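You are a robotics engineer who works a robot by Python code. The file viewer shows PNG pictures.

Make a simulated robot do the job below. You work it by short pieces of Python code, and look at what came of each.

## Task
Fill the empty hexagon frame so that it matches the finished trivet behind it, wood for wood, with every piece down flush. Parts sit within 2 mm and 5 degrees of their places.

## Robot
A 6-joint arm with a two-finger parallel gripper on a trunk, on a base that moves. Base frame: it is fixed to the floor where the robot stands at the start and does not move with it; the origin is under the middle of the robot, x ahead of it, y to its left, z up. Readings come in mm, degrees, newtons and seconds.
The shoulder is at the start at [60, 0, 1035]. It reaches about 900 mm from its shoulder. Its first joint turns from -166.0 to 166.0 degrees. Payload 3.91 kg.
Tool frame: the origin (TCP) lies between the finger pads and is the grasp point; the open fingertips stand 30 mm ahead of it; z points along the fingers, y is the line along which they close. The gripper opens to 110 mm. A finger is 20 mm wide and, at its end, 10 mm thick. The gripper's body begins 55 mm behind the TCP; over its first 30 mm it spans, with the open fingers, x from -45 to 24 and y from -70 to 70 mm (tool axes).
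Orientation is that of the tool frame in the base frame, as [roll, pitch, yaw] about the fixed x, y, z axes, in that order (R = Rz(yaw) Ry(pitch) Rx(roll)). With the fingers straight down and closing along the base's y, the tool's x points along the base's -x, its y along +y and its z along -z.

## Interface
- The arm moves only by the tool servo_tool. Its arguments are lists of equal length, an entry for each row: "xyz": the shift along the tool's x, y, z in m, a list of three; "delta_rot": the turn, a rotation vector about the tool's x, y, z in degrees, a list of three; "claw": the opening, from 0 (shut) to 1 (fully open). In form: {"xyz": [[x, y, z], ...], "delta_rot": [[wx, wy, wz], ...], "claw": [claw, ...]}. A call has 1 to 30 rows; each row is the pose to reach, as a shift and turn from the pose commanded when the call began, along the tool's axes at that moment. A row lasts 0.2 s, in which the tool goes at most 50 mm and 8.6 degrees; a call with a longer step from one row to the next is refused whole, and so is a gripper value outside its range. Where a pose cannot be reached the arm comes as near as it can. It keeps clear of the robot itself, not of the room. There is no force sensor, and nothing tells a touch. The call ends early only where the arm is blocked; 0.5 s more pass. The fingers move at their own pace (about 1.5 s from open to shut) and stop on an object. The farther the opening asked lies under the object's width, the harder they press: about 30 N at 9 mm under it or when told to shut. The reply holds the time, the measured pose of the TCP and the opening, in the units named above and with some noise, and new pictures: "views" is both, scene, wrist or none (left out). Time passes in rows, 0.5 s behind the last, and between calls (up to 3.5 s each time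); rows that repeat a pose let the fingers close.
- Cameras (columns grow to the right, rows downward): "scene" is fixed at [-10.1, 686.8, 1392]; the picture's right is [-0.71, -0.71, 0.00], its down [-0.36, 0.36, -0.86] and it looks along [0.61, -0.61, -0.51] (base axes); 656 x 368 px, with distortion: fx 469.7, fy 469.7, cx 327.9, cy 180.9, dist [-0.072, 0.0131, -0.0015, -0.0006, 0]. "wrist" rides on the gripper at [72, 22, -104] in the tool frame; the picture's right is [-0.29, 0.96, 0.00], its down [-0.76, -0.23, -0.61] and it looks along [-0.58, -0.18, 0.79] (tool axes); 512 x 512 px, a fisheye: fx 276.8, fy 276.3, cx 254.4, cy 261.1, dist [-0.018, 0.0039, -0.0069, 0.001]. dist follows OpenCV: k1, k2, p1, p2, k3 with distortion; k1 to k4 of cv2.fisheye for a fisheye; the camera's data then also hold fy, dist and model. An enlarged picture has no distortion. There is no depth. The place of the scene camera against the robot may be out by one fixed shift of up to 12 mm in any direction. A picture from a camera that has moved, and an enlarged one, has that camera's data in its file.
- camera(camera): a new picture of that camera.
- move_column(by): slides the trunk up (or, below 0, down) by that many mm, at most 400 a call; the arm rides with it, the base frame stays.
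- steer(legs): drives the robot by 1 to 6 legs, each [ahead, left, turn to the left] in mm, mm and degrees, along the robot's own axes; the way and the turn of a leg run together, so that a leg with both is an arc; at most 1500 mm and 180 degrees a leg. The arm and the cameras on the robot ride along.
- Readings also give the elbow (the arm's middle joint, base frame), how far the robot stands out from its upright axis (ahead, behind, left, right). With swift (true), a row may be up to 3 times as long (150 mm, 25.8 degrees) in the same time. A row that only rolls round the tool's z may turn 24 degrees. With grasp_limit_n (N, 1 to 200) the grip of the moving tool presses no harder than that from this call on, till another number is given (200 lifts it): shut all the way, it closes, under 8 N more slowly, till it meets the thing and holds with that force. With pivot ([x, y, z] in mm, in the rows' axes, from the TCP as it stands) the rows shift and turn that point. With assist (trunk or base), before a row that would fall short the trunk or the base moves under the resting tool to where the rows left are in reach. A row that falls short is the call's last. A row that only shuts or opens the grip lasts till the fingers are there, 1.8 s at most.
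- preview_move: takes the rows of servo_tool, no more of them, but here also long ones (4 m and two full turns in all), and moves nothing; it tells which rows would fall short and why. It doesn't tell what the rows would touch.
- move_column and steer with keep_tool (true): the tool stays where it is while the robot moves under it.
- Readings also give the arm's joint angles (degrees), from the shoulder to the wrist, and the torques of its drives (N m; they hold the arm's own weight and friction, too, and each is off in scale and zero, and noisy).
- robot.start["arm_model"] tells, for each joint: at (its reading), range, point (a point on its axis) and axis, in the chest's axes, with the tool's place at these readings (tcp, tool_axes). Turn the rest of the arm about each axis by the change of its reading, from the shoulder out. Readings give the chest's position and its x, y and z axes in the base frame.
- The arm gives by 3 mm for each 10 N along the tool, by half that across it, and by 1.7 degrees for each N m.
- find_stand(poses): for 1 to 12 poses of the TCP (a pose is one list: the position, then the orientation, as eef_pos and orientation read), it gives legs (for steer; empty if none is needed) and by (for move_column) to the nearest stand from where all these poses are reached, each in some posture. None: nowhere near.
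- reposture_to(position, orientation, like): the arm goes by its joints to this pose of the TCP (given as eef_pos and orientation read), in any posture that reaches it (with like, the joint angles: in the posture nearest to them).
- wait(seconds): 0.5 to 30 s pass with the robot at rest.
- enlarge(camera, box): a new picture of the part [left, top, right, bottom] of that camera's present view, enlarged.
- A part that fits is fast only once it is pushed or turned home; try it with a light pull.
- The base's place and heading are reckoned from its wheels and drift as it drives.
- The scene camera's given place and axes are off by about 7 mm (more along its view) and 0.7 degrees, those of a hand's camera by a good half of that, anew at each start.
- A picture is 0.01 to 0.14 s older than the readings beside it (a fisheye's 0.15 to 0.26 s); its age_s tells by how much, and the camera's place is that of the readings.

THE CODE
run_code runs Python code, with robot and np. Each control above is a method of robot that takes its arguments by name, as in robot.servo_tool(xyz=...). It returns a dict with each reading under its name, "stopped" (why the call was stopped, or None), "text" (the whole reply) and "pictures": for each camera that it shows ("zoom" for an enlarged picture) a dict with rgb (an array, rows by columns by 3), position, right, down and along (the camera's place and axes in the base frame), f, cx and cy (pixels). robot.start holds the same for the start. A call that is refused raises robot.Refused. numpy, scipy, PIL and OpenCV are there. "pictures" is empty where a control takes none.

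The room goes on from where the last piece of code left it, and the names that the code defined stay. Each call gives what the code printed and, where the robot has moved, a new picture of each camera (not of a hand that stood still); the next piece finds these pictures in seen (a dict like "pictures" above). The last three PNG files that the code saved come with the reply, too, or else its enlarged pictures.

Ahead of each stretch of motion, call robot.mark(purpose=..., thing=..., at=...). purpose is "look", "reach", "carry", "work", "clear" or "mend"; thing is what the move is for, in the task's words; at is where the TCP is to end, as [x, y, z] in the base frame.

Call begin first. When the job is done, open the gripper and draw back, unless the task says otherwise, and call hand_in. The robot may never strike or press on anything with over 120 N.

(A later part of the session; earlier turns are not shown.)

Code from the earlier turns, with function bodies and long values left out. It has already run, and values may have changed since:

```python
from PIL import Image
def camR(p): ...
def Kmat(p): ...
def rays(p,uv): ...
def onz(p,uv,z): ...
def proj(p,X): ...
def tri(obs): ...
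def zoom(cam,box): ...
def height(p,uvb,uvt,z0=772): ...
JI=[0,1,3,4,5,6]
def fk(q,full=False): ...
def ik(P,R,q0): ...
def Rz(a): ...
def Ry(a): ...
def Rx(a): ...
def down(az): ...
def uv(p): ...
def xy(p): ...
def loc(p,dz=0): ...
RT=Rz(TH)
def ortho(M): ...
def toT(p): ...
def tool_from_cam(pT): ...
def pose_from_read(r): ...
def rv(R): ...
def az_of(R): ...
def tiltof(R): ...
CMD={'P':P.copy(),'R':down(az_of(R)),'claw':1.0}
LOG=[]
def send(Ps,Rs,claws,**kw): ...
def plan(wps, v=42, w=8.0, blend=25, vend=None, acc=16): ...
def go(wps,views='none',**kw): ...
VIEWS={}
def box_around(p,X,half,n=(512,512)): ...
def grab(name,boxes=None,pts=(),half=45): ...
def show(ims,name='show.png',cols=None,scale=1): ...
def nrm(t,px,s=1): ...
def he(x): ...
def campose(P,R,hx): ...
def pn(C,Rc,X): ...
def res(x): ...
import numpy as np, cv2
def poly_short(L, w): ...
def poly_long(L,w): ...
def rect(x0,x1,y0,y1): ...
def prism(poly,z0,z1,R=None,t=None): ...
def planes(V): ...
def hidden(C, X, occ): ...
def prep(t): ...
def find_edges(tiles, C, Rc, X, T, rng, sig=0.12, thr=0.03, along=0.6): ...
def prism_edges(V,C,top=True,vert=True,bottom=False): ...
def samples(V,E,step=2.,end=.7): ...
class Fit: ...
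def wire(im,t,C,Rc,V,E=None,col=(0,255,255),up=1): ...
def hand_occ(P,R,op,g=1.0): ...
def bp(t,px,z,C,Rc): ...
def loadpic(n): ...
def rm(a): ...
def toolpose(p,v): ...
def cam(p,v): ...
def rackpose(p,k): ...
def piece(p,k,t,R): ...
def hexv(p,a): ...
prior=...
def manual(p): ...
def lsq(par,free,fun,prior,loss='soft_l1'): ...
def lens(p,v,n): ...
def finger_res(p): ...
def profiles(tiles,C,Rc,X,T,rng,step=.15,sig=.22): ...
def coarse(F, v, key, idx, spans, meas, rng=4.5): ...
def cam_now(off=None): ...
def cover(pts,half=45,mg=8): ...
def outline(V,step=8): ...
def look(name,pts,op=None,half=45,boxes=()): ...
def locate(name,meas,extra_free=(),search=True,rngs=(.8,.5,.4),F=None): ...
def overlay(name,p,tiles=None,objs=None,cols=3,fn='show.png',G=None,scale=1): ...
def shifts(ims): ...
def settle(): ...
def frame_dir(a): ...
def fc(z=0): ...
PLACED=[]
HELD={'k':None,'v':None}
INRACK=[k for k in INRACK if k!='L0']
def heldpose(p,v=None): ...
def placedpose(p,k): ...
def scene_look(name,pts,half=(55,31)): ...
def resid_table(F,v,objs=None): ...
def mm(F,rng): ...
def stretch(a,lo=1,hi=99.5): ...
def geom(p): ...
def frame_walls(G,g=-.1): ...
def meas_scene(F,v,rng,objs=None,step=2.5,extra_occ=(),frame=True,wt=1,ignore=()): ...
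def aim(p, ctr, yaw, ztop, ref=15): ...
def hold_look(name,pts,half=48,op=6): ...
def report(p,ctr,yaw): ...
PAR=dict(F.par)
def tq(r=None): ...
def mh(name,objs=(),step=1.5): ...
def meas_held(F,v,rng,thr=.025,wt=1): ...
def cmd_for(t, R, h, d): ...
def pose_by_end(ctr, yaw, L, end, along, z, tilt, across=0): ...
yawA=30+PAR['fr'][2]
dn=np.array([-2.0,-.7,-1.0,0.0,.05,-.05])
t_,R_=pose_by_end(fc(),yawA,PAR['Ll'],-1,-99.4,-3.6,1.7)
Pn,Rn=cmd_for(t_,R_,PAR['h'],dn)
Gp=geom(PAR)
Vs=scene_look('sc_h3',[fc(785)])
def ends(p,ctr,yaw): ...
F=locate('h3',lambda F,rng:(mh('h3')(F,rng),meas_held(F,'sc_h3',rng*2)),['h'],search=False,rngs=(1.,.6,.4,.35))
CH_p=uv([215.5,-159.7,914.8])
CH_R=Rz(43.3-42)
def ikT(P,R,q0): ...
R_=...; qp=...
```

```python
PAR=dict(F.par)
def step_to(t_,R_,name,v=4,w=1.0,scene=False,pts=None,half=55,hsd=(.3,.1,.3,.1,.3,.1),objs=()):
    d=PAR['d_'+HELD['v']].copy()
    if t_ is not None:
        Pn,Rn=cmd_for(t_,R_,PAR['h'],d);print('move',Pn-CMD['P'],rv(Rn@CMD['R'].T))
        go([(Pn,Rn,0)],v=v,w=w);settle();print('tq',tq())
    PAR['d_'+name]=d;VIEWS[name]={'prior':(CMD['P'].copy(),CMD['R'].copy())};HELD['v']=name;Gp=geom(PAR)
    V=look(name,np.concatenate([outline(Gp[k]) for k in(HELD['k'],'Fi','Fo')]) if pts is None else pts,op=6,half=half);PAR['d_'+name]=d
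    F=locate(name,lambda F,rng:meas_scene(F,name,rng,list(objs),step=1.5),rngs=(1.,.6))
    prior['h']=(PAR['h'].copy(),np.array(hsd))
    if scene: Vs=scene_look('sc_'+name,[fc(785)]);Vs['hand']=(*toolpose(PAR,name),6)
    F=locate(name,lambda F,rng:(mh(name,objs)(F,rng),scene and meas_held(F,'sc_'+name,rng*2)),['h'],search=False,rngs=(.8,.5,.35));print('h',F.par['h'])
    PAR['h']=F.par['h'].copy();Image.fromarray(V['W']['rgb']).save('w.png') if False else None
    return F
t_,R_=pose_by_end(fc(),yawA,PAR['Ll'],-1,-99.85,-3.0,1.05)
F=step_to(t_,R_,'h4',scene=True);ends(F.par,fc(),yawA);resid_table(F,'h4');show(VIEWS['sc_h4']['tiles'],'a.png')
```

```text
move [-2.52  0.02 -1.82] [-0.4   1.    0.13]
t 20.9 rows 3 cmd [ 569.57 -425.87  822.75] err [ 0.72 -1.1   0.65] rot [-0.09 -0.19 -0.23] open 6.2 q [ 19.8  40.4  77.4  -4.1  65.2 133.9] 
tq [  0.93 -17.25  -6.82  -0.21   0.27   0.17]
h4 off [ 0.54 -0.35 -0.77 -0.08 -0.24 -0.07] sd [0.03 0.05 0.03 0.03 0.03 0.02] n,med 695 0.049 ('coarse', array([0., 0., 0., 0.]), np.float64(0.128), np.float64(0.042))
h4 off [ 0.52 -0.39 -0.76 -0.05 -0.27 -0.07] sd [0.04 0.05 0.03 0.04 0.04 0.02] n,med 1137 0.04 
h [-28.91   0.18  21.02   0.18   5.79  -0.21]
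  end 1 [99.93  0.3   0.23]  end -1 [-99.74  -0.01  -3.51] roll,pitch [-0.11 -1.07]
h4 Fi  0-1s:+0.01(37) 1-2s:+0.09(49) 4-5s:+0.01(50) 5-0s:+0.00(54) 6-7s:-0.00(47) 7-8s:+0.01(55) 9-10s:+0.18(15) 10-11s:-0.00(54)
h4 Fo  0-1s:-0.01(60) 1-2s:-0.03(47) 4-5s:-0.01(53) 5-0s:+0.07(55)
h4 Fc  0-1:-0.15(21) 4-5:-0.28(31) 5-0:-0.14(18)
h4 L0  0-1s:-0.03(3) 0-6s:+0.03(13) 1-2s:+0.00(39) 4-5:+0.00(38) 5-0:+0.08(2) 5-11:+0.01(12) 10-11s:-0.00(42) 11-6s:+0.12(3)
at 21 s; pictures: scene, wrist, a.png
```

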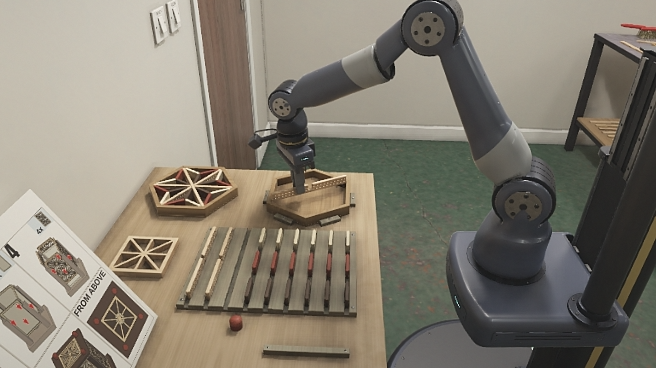

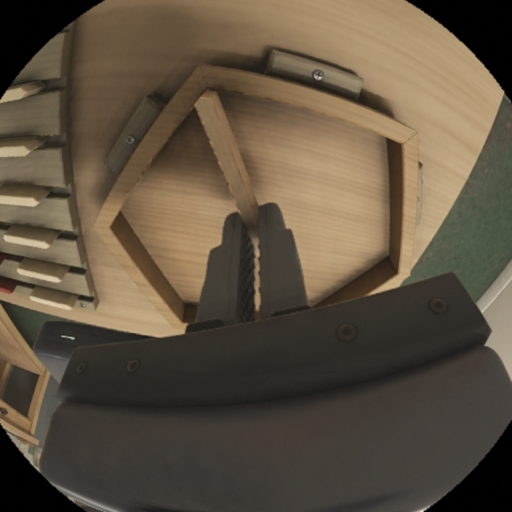

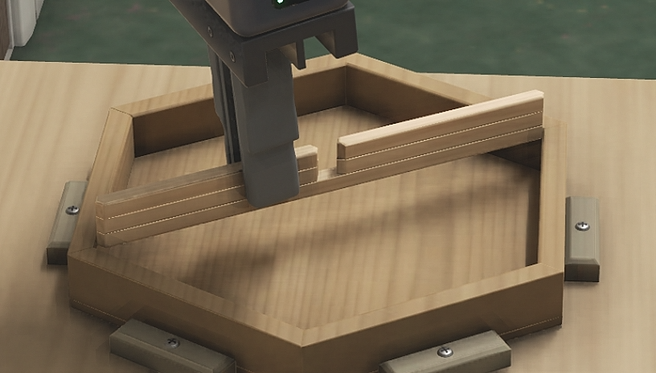

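```python
resid_table(F,'sc_h4')
za_=toT(zoom('wrist',[182,62,232,112]))
zs2=toT(zoom('scene',[262,185,302,208]));zs3=toT(zoom('scene',[330,170,360,187]))
C,Rc=cam(PAR,'h4');G=geom(PAR);im=stretch(za_);im2=im.copy()
for k in('Fi','Fc'): wire(im2,za_,C,Rc,G[k],[(i,(i+1)%6,0) for i in range(6)])
wire(im2,za_,C,Rc,G['L0'],col=(255,0,255))
show([im,im2],'a.png',scale=1.5)
C,Rc=cam(PAR,'sc');im=stretch(zs3);im2=im.copy()
for k in('Fi',): wire(im2,zs3,C,Rc,G[k],[(i,(i+1)%6,0) for i in range(6)])
wire(im2,zs3,C,Rc,G['L0'],col=(255,0,255))
show([im,im2],'b.png',cols=1,scale=1.5)
```

```text
sc_h4 L0  0-1:+0.29(3) 0-6s:+0.38(13) 1-2:-0.17(96) 1-7:+0.23(8) 2-3s:-0.43(2) 2-8s:+0.48(12) 3-4s:-0.33(3) 4-5s:-0.04(94) 5-0s:+0.32(3) 6-7s:+0.27(2) 7-8s:+0.00(103)
at 21 s; pictures: a.png, b.png
```

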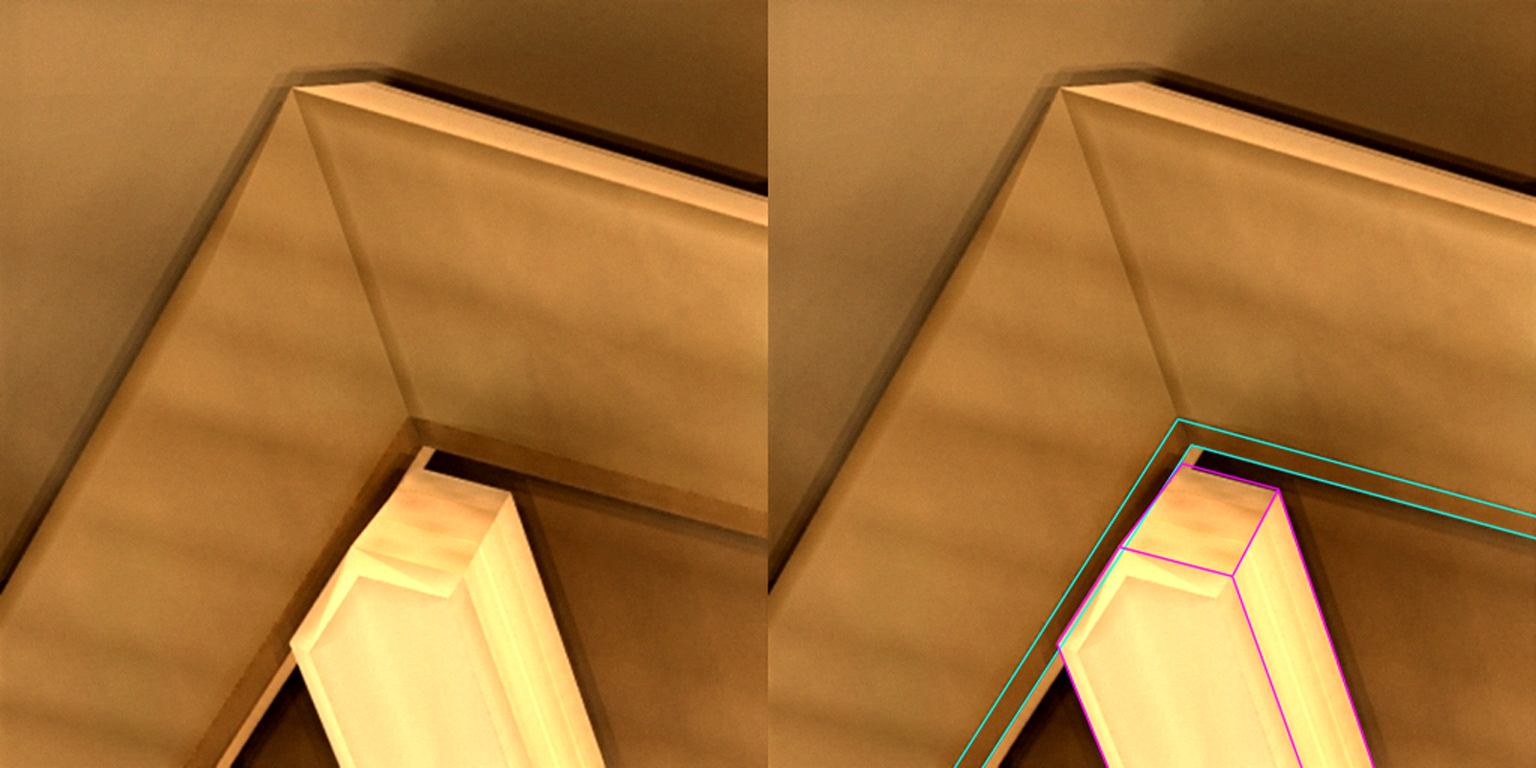

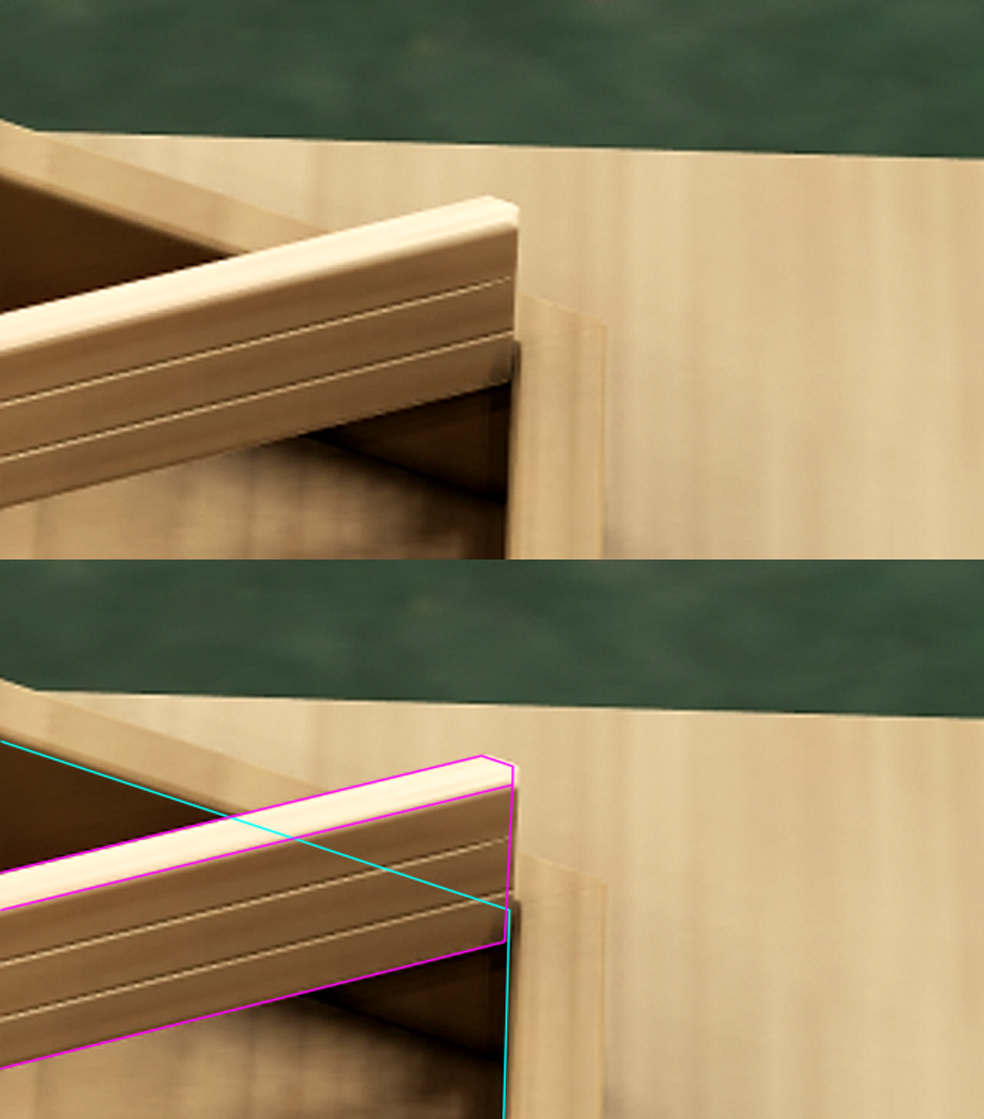

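```python
t_,R_=pose_by_end(fc(),yawA,PAR['Ll'],-1,-99.74,-4.5,0.35,across=-.3)
F=step_to(t_,R_,'h5',scene=True,half=60);ends(F.par,fc(),yawA);resid_table(F,'sc_h5');show(VIEWS['sc_h5']['tiles'],'a.png')
```

```text
move [ 0.73 -0.23 -2.63] [-0.27  0.68 -0.08]
t 22.3 rows 3 cmd [ 570.29 -426.1   820.12] err [ 0.29 -1.13 -0.32] rot [ 0.19 -0.29 -0.17] open 6.2 q [ 19.7  41.1  76.9  -4.3  65.7 134.1] 
tq [  1.55 -17.6   -6.36  -0.53   0.34   0.05]
h5 off [ 0.41 -0.4  -1.02  0.21 -0.28  0.01] sd [0.03 0.05 0.03 0.04 0.04 0.02] n,med 701 0.054 ('coarse', array([0.  , 0.4 , 0.  , 0.33]), np.float64(0.128), np.float64(0.042))
h5 off [ 0.38 -0.43 -1.01  0.23 -0.31  0.01] sd [0.04 0.05 0.03 0.04 0.04 0.02] n,med 1096 0.044 
h [-28.83   0.19  21.04   0.18   5.82  -0.18]
  end 1 [100.03  -0.07  -3.31]  end -1 [-99.67  -0.26  -5.22] roll,pitch [ 0.22 -0.55]
sc_h5 L0  0-1:+0.29(3) 0-6s:-0.21(9) 1-2:-0.18(98) 1-7:+0.51(11) 2-8s:+0.30(4) 3-4s:-0.55(3) 4-5s:-0.04(96) 5-0s:+0.63(3) 7-8s:-0.00(102)
at 23 s; pictures: scene, wrist, a.png
```

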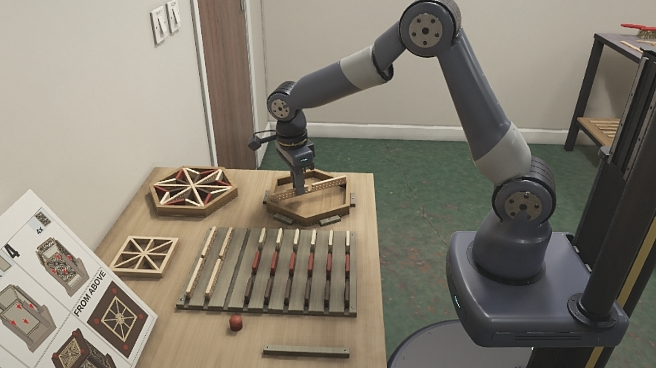

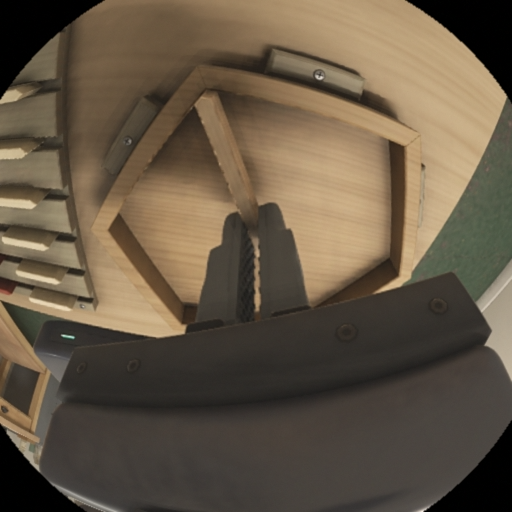

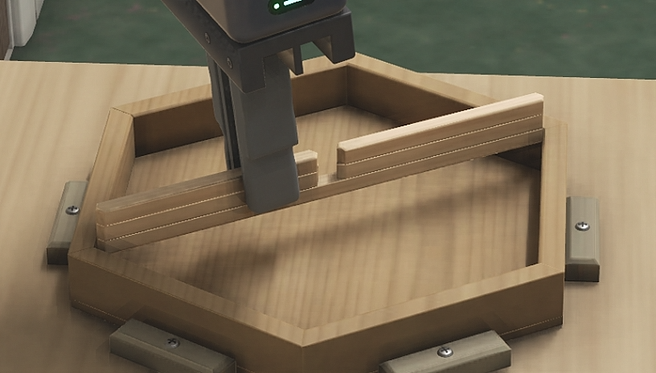

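```python
def jac(q,pt_tool=(0,0,35)):
    q=np.array(q,float);P,R=fk(q);X=P+R@pt_tool;J=np.zeros((6,6))
    for j in range(6):
        dq=q.copy();dq[j]+=.01;P2,R2=fk(dq);J[:3,j]=CH_R@(P2+R2@pt_tool-X)/np.radians(.01)/1000;J[3:,j]=CH_R@rv(R2@R.T)/.01
    return J
TSD=np.array([.25,.5,.15,.06,.06,.06])
def force(r,tq0,pt=(0,0,35)):
    q=np.array(r['joint angles'])[JI];J=jac(q,pt);d=tq(r)-tq0
    A=np.r_[-J.T/TSD[:,None],np.c_[np.zeros((3,3)),np.eye(3)/.05]];w=np.linalg.lstsq(A,np.r_[d/TSD,0,0,0],rcond=None)[0];return w[:3]
TQ0=np.array([.6,-17.2,-7.17,-.08,.02,.1])
print('F',force(LOG[-1][2],TQ0),'jam',force(LOG[9][2],TQ0))
robot.mark(purpose='carry',thing='bottom long strip into the frame',at=[float(a) for a in xy(CMD['P']-[0,0,17])])
Pn=CMD['P']+0.35*frame_dir(30)+[0,0,-8]
r=go([(Pn,CMD['R'],0)],v=4);f=force(r,TQ0);print('F',f,tq(r))
```

```text
F [2.03 1.48 0.34] jam [-7.23  1.97 27.55]
t 23.8 rows 3 cmd [ 570.6  -425.93  812.12] err [-0.94 -1.28  0.78] rot [ 0.19 -0.29 -0.17] open 6.2 q [ 19.6  41.8  77.2  -4.4  64.8 134.1] 
F [0.15 0.29 0.91] [  0.76 -18.1   -6.73  -0.14  -0.05   0.08]
at 24 s; pictures: scene, wrist
```

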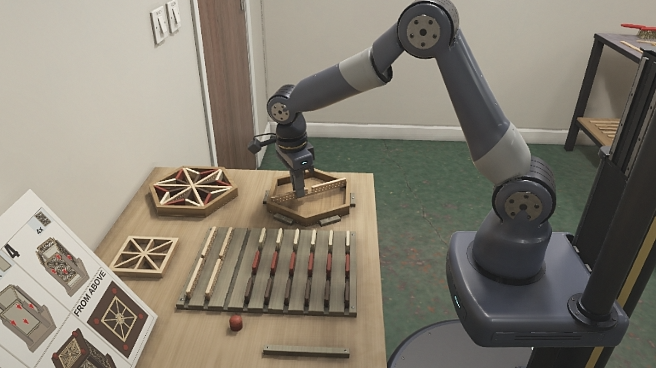

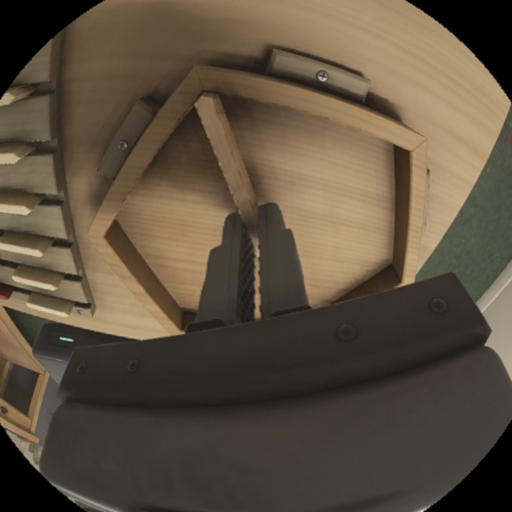

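```python
r=go([(CMD['P']+[0,0,-9.3],CMD['R'],0)],v=4);print('F',force(r,TQ0),tq(r))
r=settle();print('F',force(r,TQ0))
F=step_to(None,None,'h6',scene=True,half=60,hsd=(.3,.1,.5,.1,.6,.1));ends(F.par,fc(),yawA);show(VIEWS['sc_h6']['tiles'],'a.png',scale=1.5)
```

```text
t 24.8 rows 3 cmd [ 570.6  -425.93  802.82] err [ 0.17 -2.15  0.18] rot [ 0.14 -0.21 -0.17] open 6.2 q [ 19.7  42.7  77.6  -4.5  63.5 134.3] 
F [1.13 0.71 1.01] [  1.02 -17.44  -6.42  -0.3    0.17   0.12]
F [1.25 0.69 0.4 ]
h6 off [ 0.21 -0.64 -0.94  0.13 -0.22 -0.01] sd [0.02 0.04 0.03 0.04 0.04 0.02] n,med 628 0.045 ('coarse', array([-0.4, -0.4,  0. ,  0. ]), np.float64(0.136), np.float64(0.042))
h6 off [ 0.2  -0.67 -0.94  0.15 -0.23 -0.01] sd [0.03 0.04 0.03 0.04 0.04 0.02] n,med 884 0.048 
h [-29.03   0.18  20.96   0.17   5.7   -0.14]
  end 1 [ 99.8   -0.31 -20.77]  end -1 [-99.9   -0.27 -21.89] roll,pitch [ 0.17 -0.32]
at 25 s; pictures: scene, wrist, a.png
```

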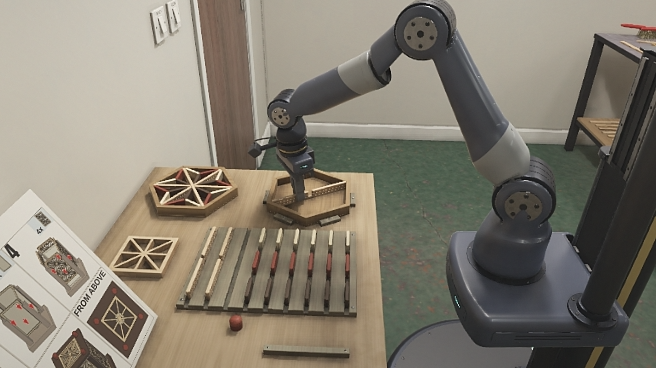

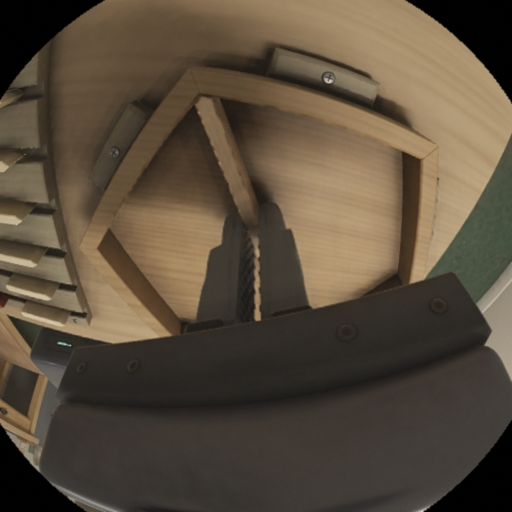

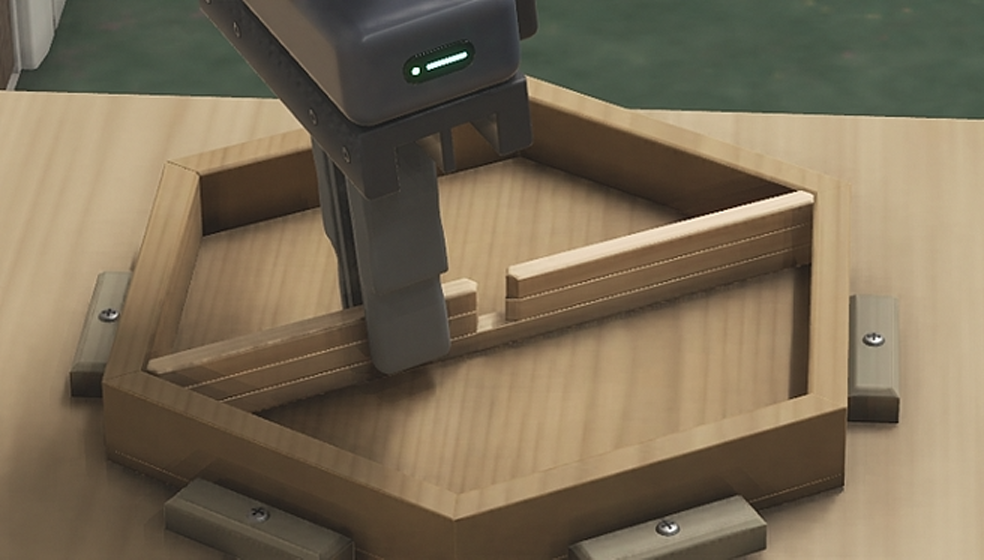

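```python
PAR['p_L0']=np.array([*PAR['fr'][:2],yawA,-.9,0,0]);PLACED.append('L0');HELD['k']=None
OFF_R=np.array([1.5,-.4,0.,0,0,0])
def release(op=18):
    robot.mark(purpose='clear',thing='let go of the seated piece',at=[float(a) for a in xy(CMD['P']+[0,0,30])])
    send([CMD['P']],[CMD['R']],[op/110],views='none')
def near_rack(k,n=6):
    t0=rackpose(PAR,k)[0];d={o:np.linalg.norm((rackpose(PAR,o)[0]-t0-[15,15,0])[:2]) for o in INRACK};return sorted(d,key=d.get)[:n]
def reach_rack(k,ox,thing,az=0,gz=20.2,op=20,up=None):
    t0,R0=rackpose(PAR,k);tg=t0+R0@[ox,0,0]+[0,0,gz]-OFF_R[:3];Rg=down(az_of(R0)+az)
    robot.mark(purpose='reach',thing=thing,at=[float(a) for a in xy(tg)])
    P0=CMD['P'];c0=CMD['claw']
    go([(np.r_[P0[:2],836],CMD['R'],c0),(np.r_[tg[:2],836],Rg,op/110),(tg,Rg,op/110)],v=[22,42,16],blend=[13,13]);settle()
def check_rack(k,name,ox,gz=20.2,objs=None):
    G=geom(PAR);objs=objs or near_rack(k)
    V=look(name,np.concatenate([outline(G[o]) for o in objs]),half=62);PAR['d_'+name]=OFF_R.copy()
    F=locate(name,lambda F,rng:meas_scene(F,name,rng,objs,frame=False))
    P,R=toolpose(PAR,name);t0,R0=rackpose(PAR,k);h=R.T@(t0-P);print('in tool',h,rv(R.T@R0@Rx(180)),len(V['tiles']))
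    return F,t0+R0@[ox,0,0]+[0,0,gz]-P
release()
reach_rack('L2',30,'middle long strip')
F,corr=check_rack('L2','g1',30,objs=['L1','L2','d5','d4']);print(corr)
show([F.draw('g1',t) for t in VIEWS['g1']['tiles'][:6]],'a.png',scale=.7)
```

```text
t 25.8 rows 1 cmd [ 570.6  -425.93  802.82] err [-0.39 -2.32 -0.72] rot [ 0.13  0.02 -0.28] open 18.1 q [ 19.7  42.7  77.7  -4.6  63.4 134.3] 
t 28.9 rows 13 cmd [ 737.67 -156.84  805.08] err [ 1.32 -2.05  1.12] rot [ 0.   -0.   -0.28] open 20.0 q [-7.9 62.6 39.   0.2 78.3 99.7] 
g1 off [ 0.28 -0.47  0.21  0.19 -0.12 -0.36] sd [0.06 0.09 0.26 0.12 0.09 0.04] n,med 194 0.046 ('coarse', array([-1.2 ,  0.  ,  0.  , -0.33]), np.float64(0.162), np.float64(0.034))
in tool [-29.98   1.37  20.31] [ 0.11 -0.19 -0.36] 6
[ 1.22  0.07 -0.21]
at 29 s; pictures: scene, wrist, a.png
```

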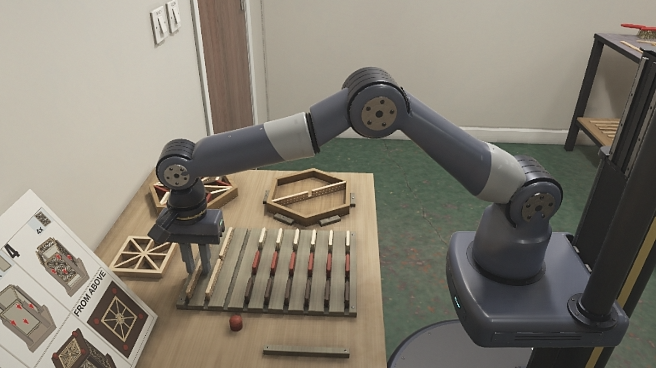

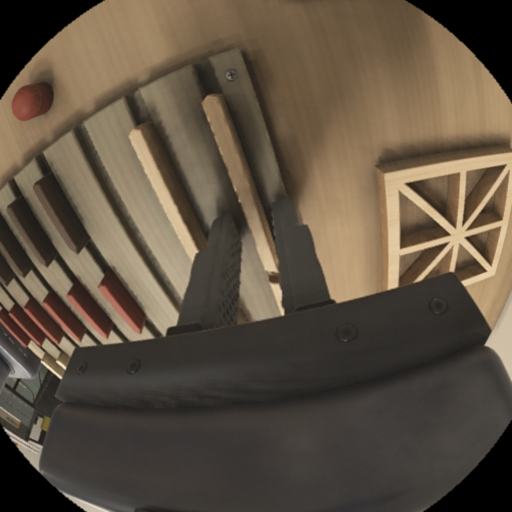

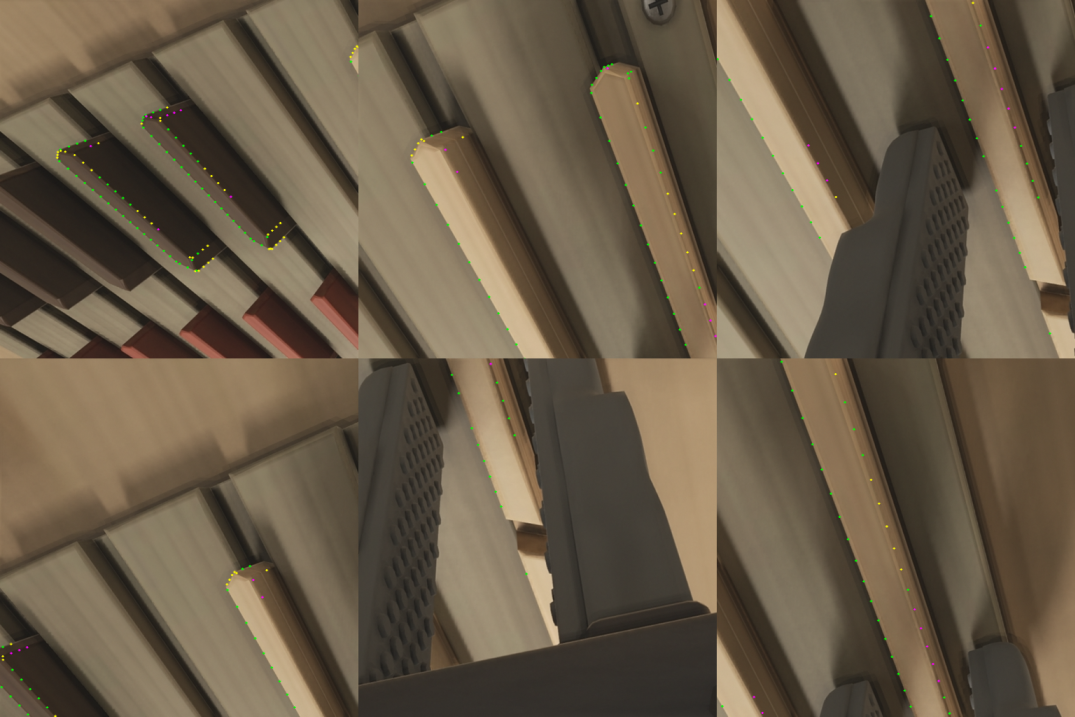

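```python
H0=np.array([0,.2,0,.2,.1,-.2])
def grip(k,name,corr,dyaw=0):
    P,R=toolpose(PAR,name);t0,R0=rackpose(PAR,k)
    c=corr-R@[0,H0[1],0];Pg=CMD['P']+c;Rg=Rz(dyaw)@CMD['R']
    h=R.T@(t0-(P+c));PAR['h']=H0+[h[0],0,h[2],0,0,0]
    r=send([Pg,Pg],[Rg,Rg],[CMD['claw'],0],views='none');INRACK.remove(k);HELD['k']=k;return r
def pose_by_end(ctr,yaw,L,end,along,z,tilt,across=0):
    R=Rz(yaw)@Ry(-tilt);tip=np.r_[ctr[:2],PAR['zf']]+Rz(yaw)@[along,across,z]
    return tip-R@[end*L/2,0,-20.1],R
def ends(p,ctr,yaw):
    t,R=heldpose(p);L=p['Ll'] if HELD['k'][0]=='L' else p['Ls']
    for e in(1,-1): print('  end',e,Rz(-yaw)@(t+R@[e*L/2,0,-20.1]-np.r_[ctr[:2],p['zf']]),end='')
    print(' roll,pitch',rv(Rz(-az_of(R))@R)[:2])
OFF_F=np.array([.2,-.6,-.9,.1,-.1,0])
def carry(t_,R_,thing,name,zc=846,off=None):
    off=OFF_F if off is None else off
    Pn,Rn=cmd_for(t_,R_,PAR['h'],off);P0=CMD['P'];R0=CMD['R']
    robot.mark(purpose='carry',thing=thing,at=[float(a) for a in xy(Pn-[0,0,23])])
    go([(np.r_[P0[:2],zc],R0,0),(np.r_[Pn[:2],zc],Rn,0),(Pn,Rn,0)],v=[22,42,10],blend=[16,10]);r=settle()
    PAR['d_'+name]=off.copy();HELD['v']=name;return r
grip('L2','g1',corr,.15)
yawB=90+PAR['fr'][2]
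t_,R_=pose_by_end(fc(),yawB,PAR['Ll'],-1,-99.0,2.2,1.2)
r=carry(t_,R_,'middle long strip into the frame','b0',zc=848);TQ0=(tq(LOG[-1][2])+tq(LOG[-2][2]))/2;print(TQ0)
F=step_to(None,None,'b0',scene=True,hsd=(1,.1,.7,.1,.4,.15),pts=np.concatenate([outline(V_) for k_,V_ in geom({**PAR,'d_b0':OFF_F}).items() if k_ in('L0','Fi','Fo')]+[outline(piece(PAR,'L2',t_,R_))]) if VIEWS.setdefault('b0',{'prior':(CMD['P'].copy(),CMD['R'].copy())}) else None)
ends(PAR,fc(),yawB);resid_table(F,'b0');resid_table(F,'sc_b0');show(VIEWS['sc_b0']['tiles'],'a.png',scale=1.5)
```

```text
t 30.2 rows 2 cmd [ 738.69 -156.77  804.87] err [ 1.79 -2.12 -1.57] rot [ 0.1   0.1  -0.03] open 6.5 q [-7.9 63.1 38.2  0.2 78.6 99.2] 
t 33.2 rows 13 cmd [ 543.78 -410.95  830.03] err [ 0.68 -0.02 -1.13] rot [ 0.  -0.  -0.1] open 6.5 q [21.  34.6 85.9  1.1 59.7 70.2] 
[  0.77 -15.98  -6.87  -0.07   0.02   0.1 ]
b0 off [-0.24  0.98 -1.35  0.18 -0.11  0.07] sd [0.05 0.05 0.04 0.05 0.03 0.02] n,med 667 0.062 ('coarse', array([-0.4,  1.6, -0.8,  0. ]), np.float64(0.13), np.float64(0.039))
b0 off [-0.28  1.01 -1.35  0.16 -0.12  0.09] sd [0.05 0.06 0.04 0.06 0.03 0.02] n,med 918 0.059 
h [-29.57   0.1   20.05   0.25  -0.05  -0.19]
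  end 1 [102.76   0.68   5.8 ]  end -1 [-96.91   0.4    1.93] roll,pitch [ 0.03 -1.11]
b0 Fi  0-1s:+0.04(53) 1-2s:+0.02(35) 2-3s:-0.11(40) 5-0s:+0.07(47) 7-8s:+0.03(46) 8-9s:+0.11(53) 10-11s:-0.02(3) 11-6s:+0.03(46)
b0 Fo  0-1s:-0.04(61) 1-2s:-0.01(54) 2-3s:-0.00(49) 5-0s:-0.12(50)
b0 Fc  0-1:-0.17(23) 1-2:-0.19(17) 2-3:-0.32(40) 5-0:-0.06(5)
b0 L2  0-1s:+0.09(3) 0-6s:+0.02(13) 1-2s:+0.04(38) 4-5:+0.11(37) 5-0:+0.17(3) 5-11:-0.02(13) 10-11s:+0.03(41) 11-6s:+0.03(3)
sc_b0 L2  0-1:+0.65(2) 0-6:+0.56(5) 1-2:-0.09(30) 1-7:-0.06(12) 4-5s:-0.02(37) 5-0:+0.69(2) 5-11s:+0.05(13) 6-7s:-0.27(1) 7-8s:-0.04(43)
at 34 s; pictures: scene, wrist, a.png
```

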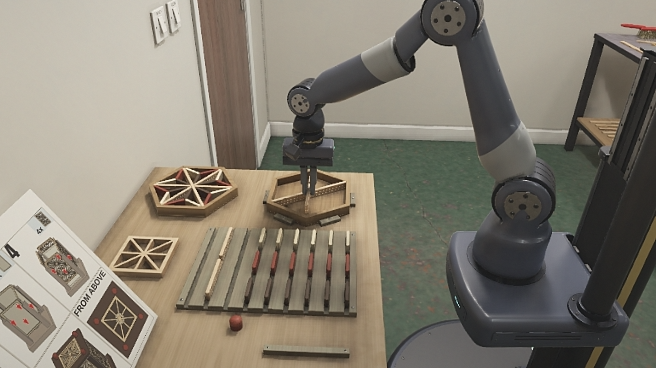

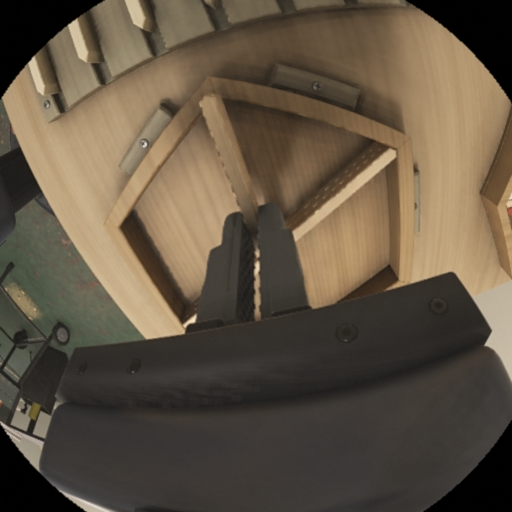

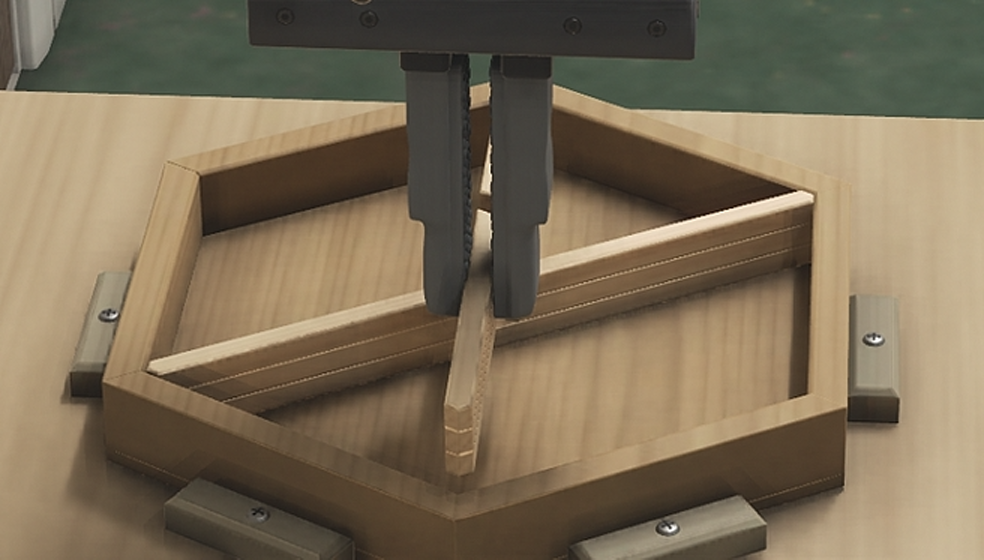

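```python
def fit_placed(name,ks,rngs=(.8,.5,.35),show_=True):
    F=Fit(dict(PAR),prior,geom,cam)
    for k in ks: prior['p_'+k]=(PAR['p_'+k].copy(),np.array([.4,.4,.5 if k[0]!='L' else .2,.15,.1,.1]))
    for rng in rngs:
        F.M=[];meas_scene(F,name,rng,ks,step=1.2,frame=False)
        if F.M: F.solve(['p_'+k for k in ks],fs=rng/6,nfev=6)
    for k in ks: print(k,'moved',F.par['p_'+k]-PAR['p_'+k],'sd',F.sd['p_'+k])
    return F
F=fit_placed('b0',['L0']);resid_table(F,'b0')
def rows_for(poses,d=None):
    d=PAR['d_'+HELD['v']] if d is None else d
    c=[cmd_for(t,R,PAR['h'],d) for t,R in poses];return [a for a,b in c],[b for a,b in c]
def enter_long(yaw,across=0):
    L=PAR['Ll'];t,R=heldpose(PAR);e=Rz(-yaw)@(t+R@[-L/2,0,-20.1]-fc(PAR['zf']));tl=-rv(Rz(-az_of(R))@R)[1]
    W=[((e[0]-99.0)/2,e[2]-.4,tl),(-99.0,.5,1.1),(-99.0,-1.3,1.1),(-99.3,-2.6,1.1),(-100.05,-2.8,1.05),(-100.05,-3.2,.8),(-100.05,-3.9,.6),(-99.95,-5.0,.4)]
    Ps,Rs=rows_for([pose_by_end(fc(),yaw,L,-1,a,z,t_,across) for a,z,t_ in W])
    return send(Ps,Rs,[0]*len(Ps),views='none')
r=enter_long(yawB);print('F',force(r,TQ0),tq(r))
```

```text
L0 moved [ 0.02 -0.35 -0.07  0.02  0.   -0.01] sd [0.14 0.11 0.09 0.15 0.1  0.1 ]
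b0 L0  0-1:+0.16(3) 1-2:-0.02(41) 4-5s:-0.01(44) 5-0s:+0.03(3)
t 35.6 rows 8 cmd [ 544.33 -413.48  821.5 ] err [ 0.19 -1.32  0.7 ] rot [-0.39 -0.07  0.08] open 6.5 q [20.9 35.5 86.1  0.1 58.3 70.9] 
F [-0.32  0.34  1.43] [  1.27 -14.68  -6.75  -0.03  -0.04   0.1 ]
at 36 s; pictures: scene, wrist
```

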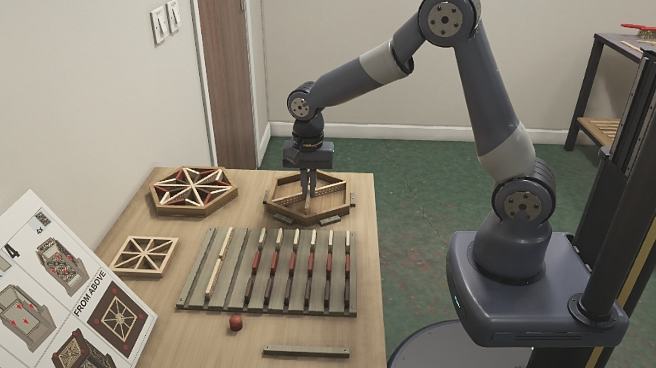

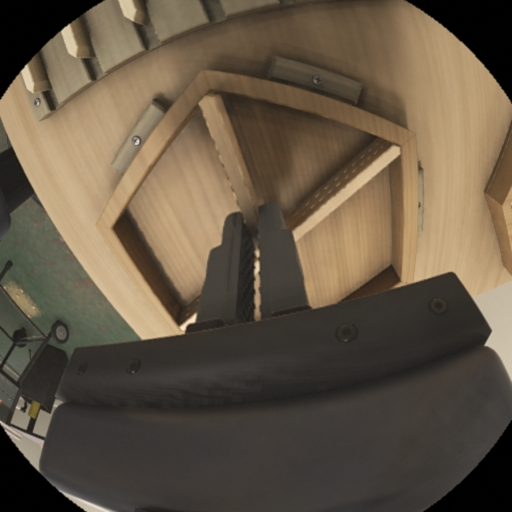

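```python
F=step_to(None,None,'b1',scene=False,half=60,hsd=(.3,.1,.3,.1,.6,.1));ends(PAR,fc(),yawB)
Vs=scene_look('sc_b1',[fc(785)]);za_=toT(zoom('wrist',[182,62,232,112]));show([stretch(za_),Vs['tiles'][0]],'a.png')
```

```text
b1 off [-0.4   0.42  0.84 -0.01 -0.06  0.14] sd [0.05 0.05 0.03 0.06 0.03 0.02] n,med 680 0.078 ('coarse', array([ 0. , -0.8,  1.6,  0. ]), np.float64(0.118), np.float64(0.039))
b1 off [-0.41  0.43  0.83 -0.03 -0.06  0.15] sd [0.06 0.05 0.04 0.06 0.04 0.02] n,med 791 0.051 
h [-29.53   0.08  19.98   0.24  -0.24  -0.2 ]
  end 1 [99.02  0.29 -1.92]  end -1 [-100.69    0.04   -1.98] roll,pitch [ 0.05 -0.02]
at 36 s; pictures: a.png
```

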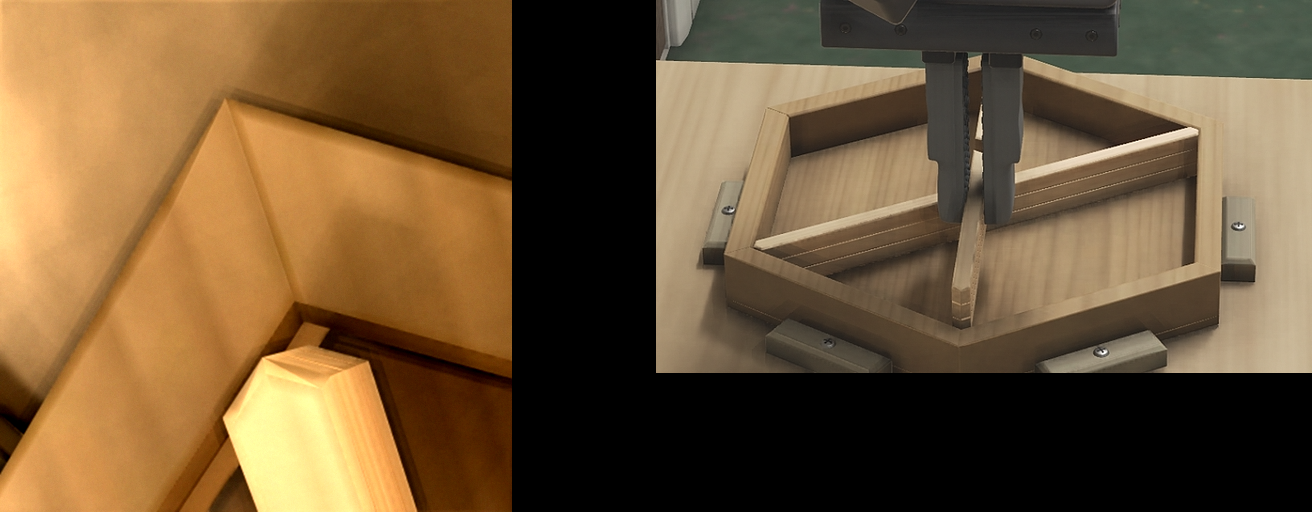

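```python
r=settle();print('F',force(r,TQ0),tq(r))
F=step_to(None,None,'b2',scene=True,half=55,hsd=(.3,.1,.3,.1,.6,.1));ends(PAR,fc(),yawB);resid_table(F,'b2');resid_table(F,'sc_b2')
za_=toT(zoom('wrist',[182,62,232,112]));zs3=toT(zoom('scene',[290,160,335,186]));show([stretch(za_),stretch(zs3)],'a.png')
overlay('b2',PAR,objs=['L2','Fi','Fo','L0'],cols=4,scale=.75,fn='b.png')
```

```text
F [-0.15  0.64  1.96] [  1.5  -15.05  -6.5   -0.09  -0.06   0.05]
b2 off [-0.03  0.57 -0.58 -0.05 -0.02  0.08] sd [0.05 0.05 0.03 0.05 0.03 0.02] n,med 677 0.066 ('coarse', array([ 0.4,  0. , -1.6,  0. ]), np.float64(0.123), np.float64(0.042))
b2 off [-0.06  0.59 -0.59 -0.06 -0.03  0.09] sd [0.05 0.05 0.04 0.06 0.03 0.02] n,med 935 0.056 
h [-29.48   0.05  19.98   0.22  -0.65  -0.15]
  end 1 [99.06 -0.19 -4.09]  end -1 [-100.65   -0.06   -2.61] roll,pitch [0.05 0.42]
b2 Fi  0-1s:+0.04(53) 1-2s:+0.01(38) 2-3s:-0.11(37) 5-0s:+0.11(44) 7-8s:+0.03(49) 8-9s:+0.10(53) 10-11s:-0.02(1) 11-6s:+0.04(46)
b2 Fo  0-1s:-0.03(62) 1-2s:-0.01(53) 2-3s:+0.01(48) 5-0s:-0.10(48)
b2 Fc  0-1:-0.13(26) 1-2:-0.23(33) 2-3:-0.30(43) 5-0:-0.35(7)
b2 L2  0-1s:-0.01(3) 0-6s:+0.02(11) 1-2s:+0.00(38) 4-5:+0.07(38) 5-0:+0.01(2) 5-11:-0.00(13) 10-11s:-0.01(41) 11-6s:+0.13(2)
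sc_b2 L2  0-1:+0.50(1) 0-6:+0.02(9) 1-2:-0.07(35) 1-7:-0.08(11) 4-5s:+0.01(38) 5-11s:+0.06(11) 7-8s:+0.02(41)
at 36 s; pictures: scene, wrist, a.png, b.png
```

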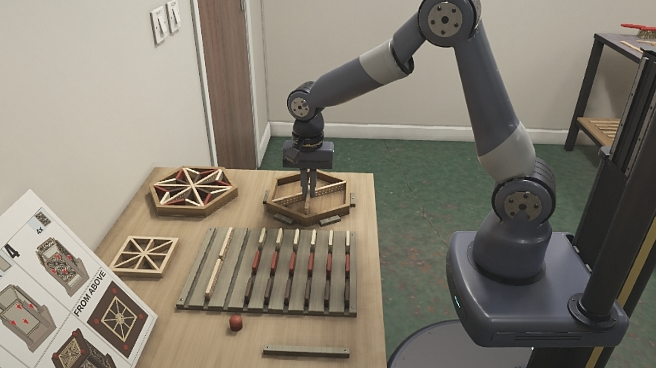

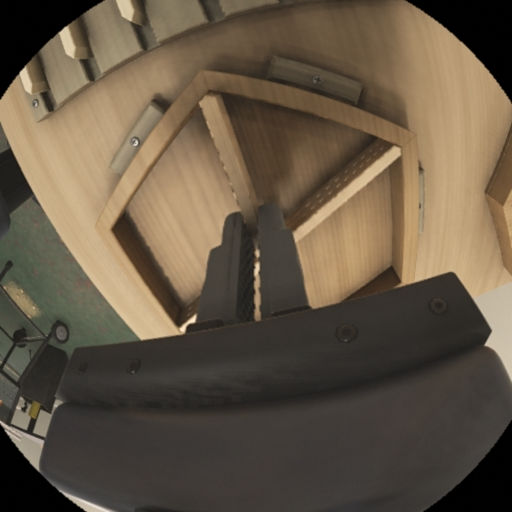

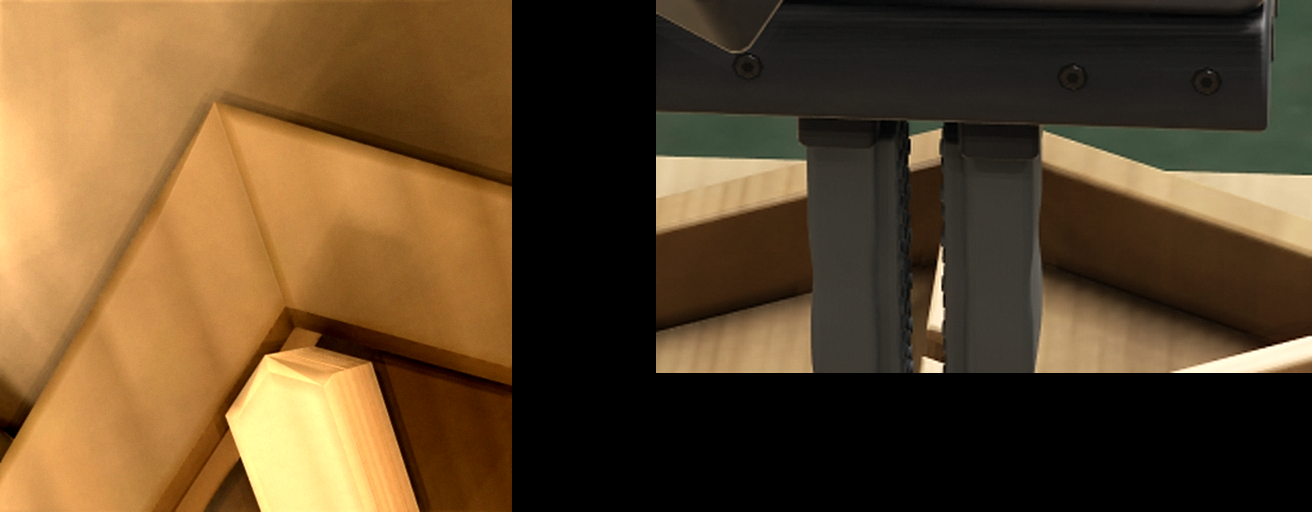

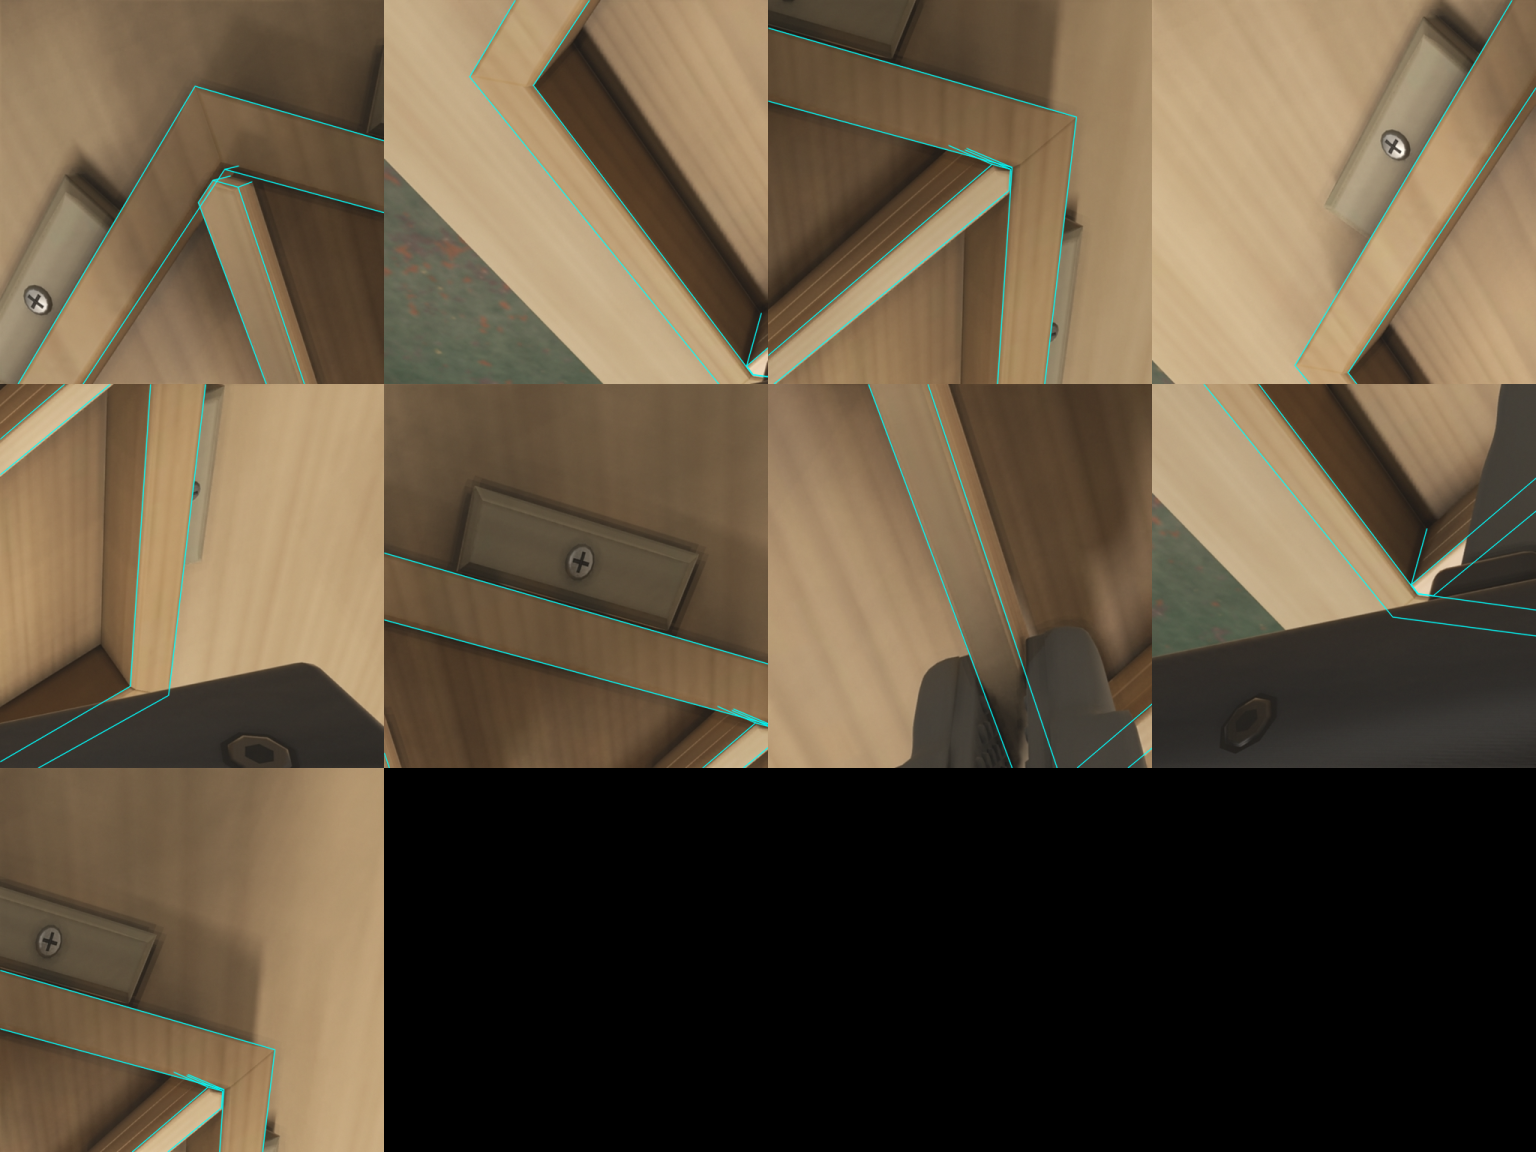

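```python
L=PAR['Ll']
W=[(99.9,-4.0,-.4),(99.9,-4.5,0.),(99.9,-6.5,0.05),(99.9,-9.5,0.05)]
Ps,Rs=rows_for([pose_by_end(fc(),yawB,L,1,a,z,t_,0) for a,z,t_ in W],PAR['d_b2']+[0,0,-.4,0,0,0])
r=send(Ps,Rs,[0]*len(Ps),views='none');print('F',force(r,TQ0),tq(r))
r=settle();print('F',force(r,TQ0),tq(r))
F=step_to(None,None,'b3',scene=True,half=60,hsd=(.3,.1,.3,.1,1,.1));ends(PAR,fc(),yawB)
```

```text
t 37.4 rows 4 cmd [ 544.15 -412.97  815.91] err [ 0.83 -1.3   1.29] rot [-0.56  0.19 -0.06] open 6.5 q [21.  35.9 86.4  0.3 57.5 70.7] 
F [-0.1   2.54  3.41] [  2.46 -15.31  -6.27  -0.42  -0.25   0.11]
F [0.37 2.39 1.83] [  2.18 -14.8   -6.63  -0.48  -0.07   0.14]
b3 off [-0.17  0.25 -0.12 -0.22  0.02  0.13] sd [0.05 0.05 0.03 0.06 0.03 0.02] n,med 648 0.07 ('coarse', array([ 0. , -0.4,  0.8,  0. ]), np.float64(0.127), np.float64(0.04))
b3 off [-0.26  0.29 -0.13 -0.26 -0.02  0.16] sd [0.05 0.05 0.04 0.07 0.03 0.02] n,med 892 0.067 
h [-29.28   0.01  20.01   0.17  -2.02  -0.16]
  end 1 [ 99.14   0.32 -11.29]  end -1 [-100.49    0.07   -6.01] roll,pitch [-0.04  1.52]
at 38 s; pictures: scene, wrist, 303_zoom.png, 304_zoom.png, 305_zoom.png
```

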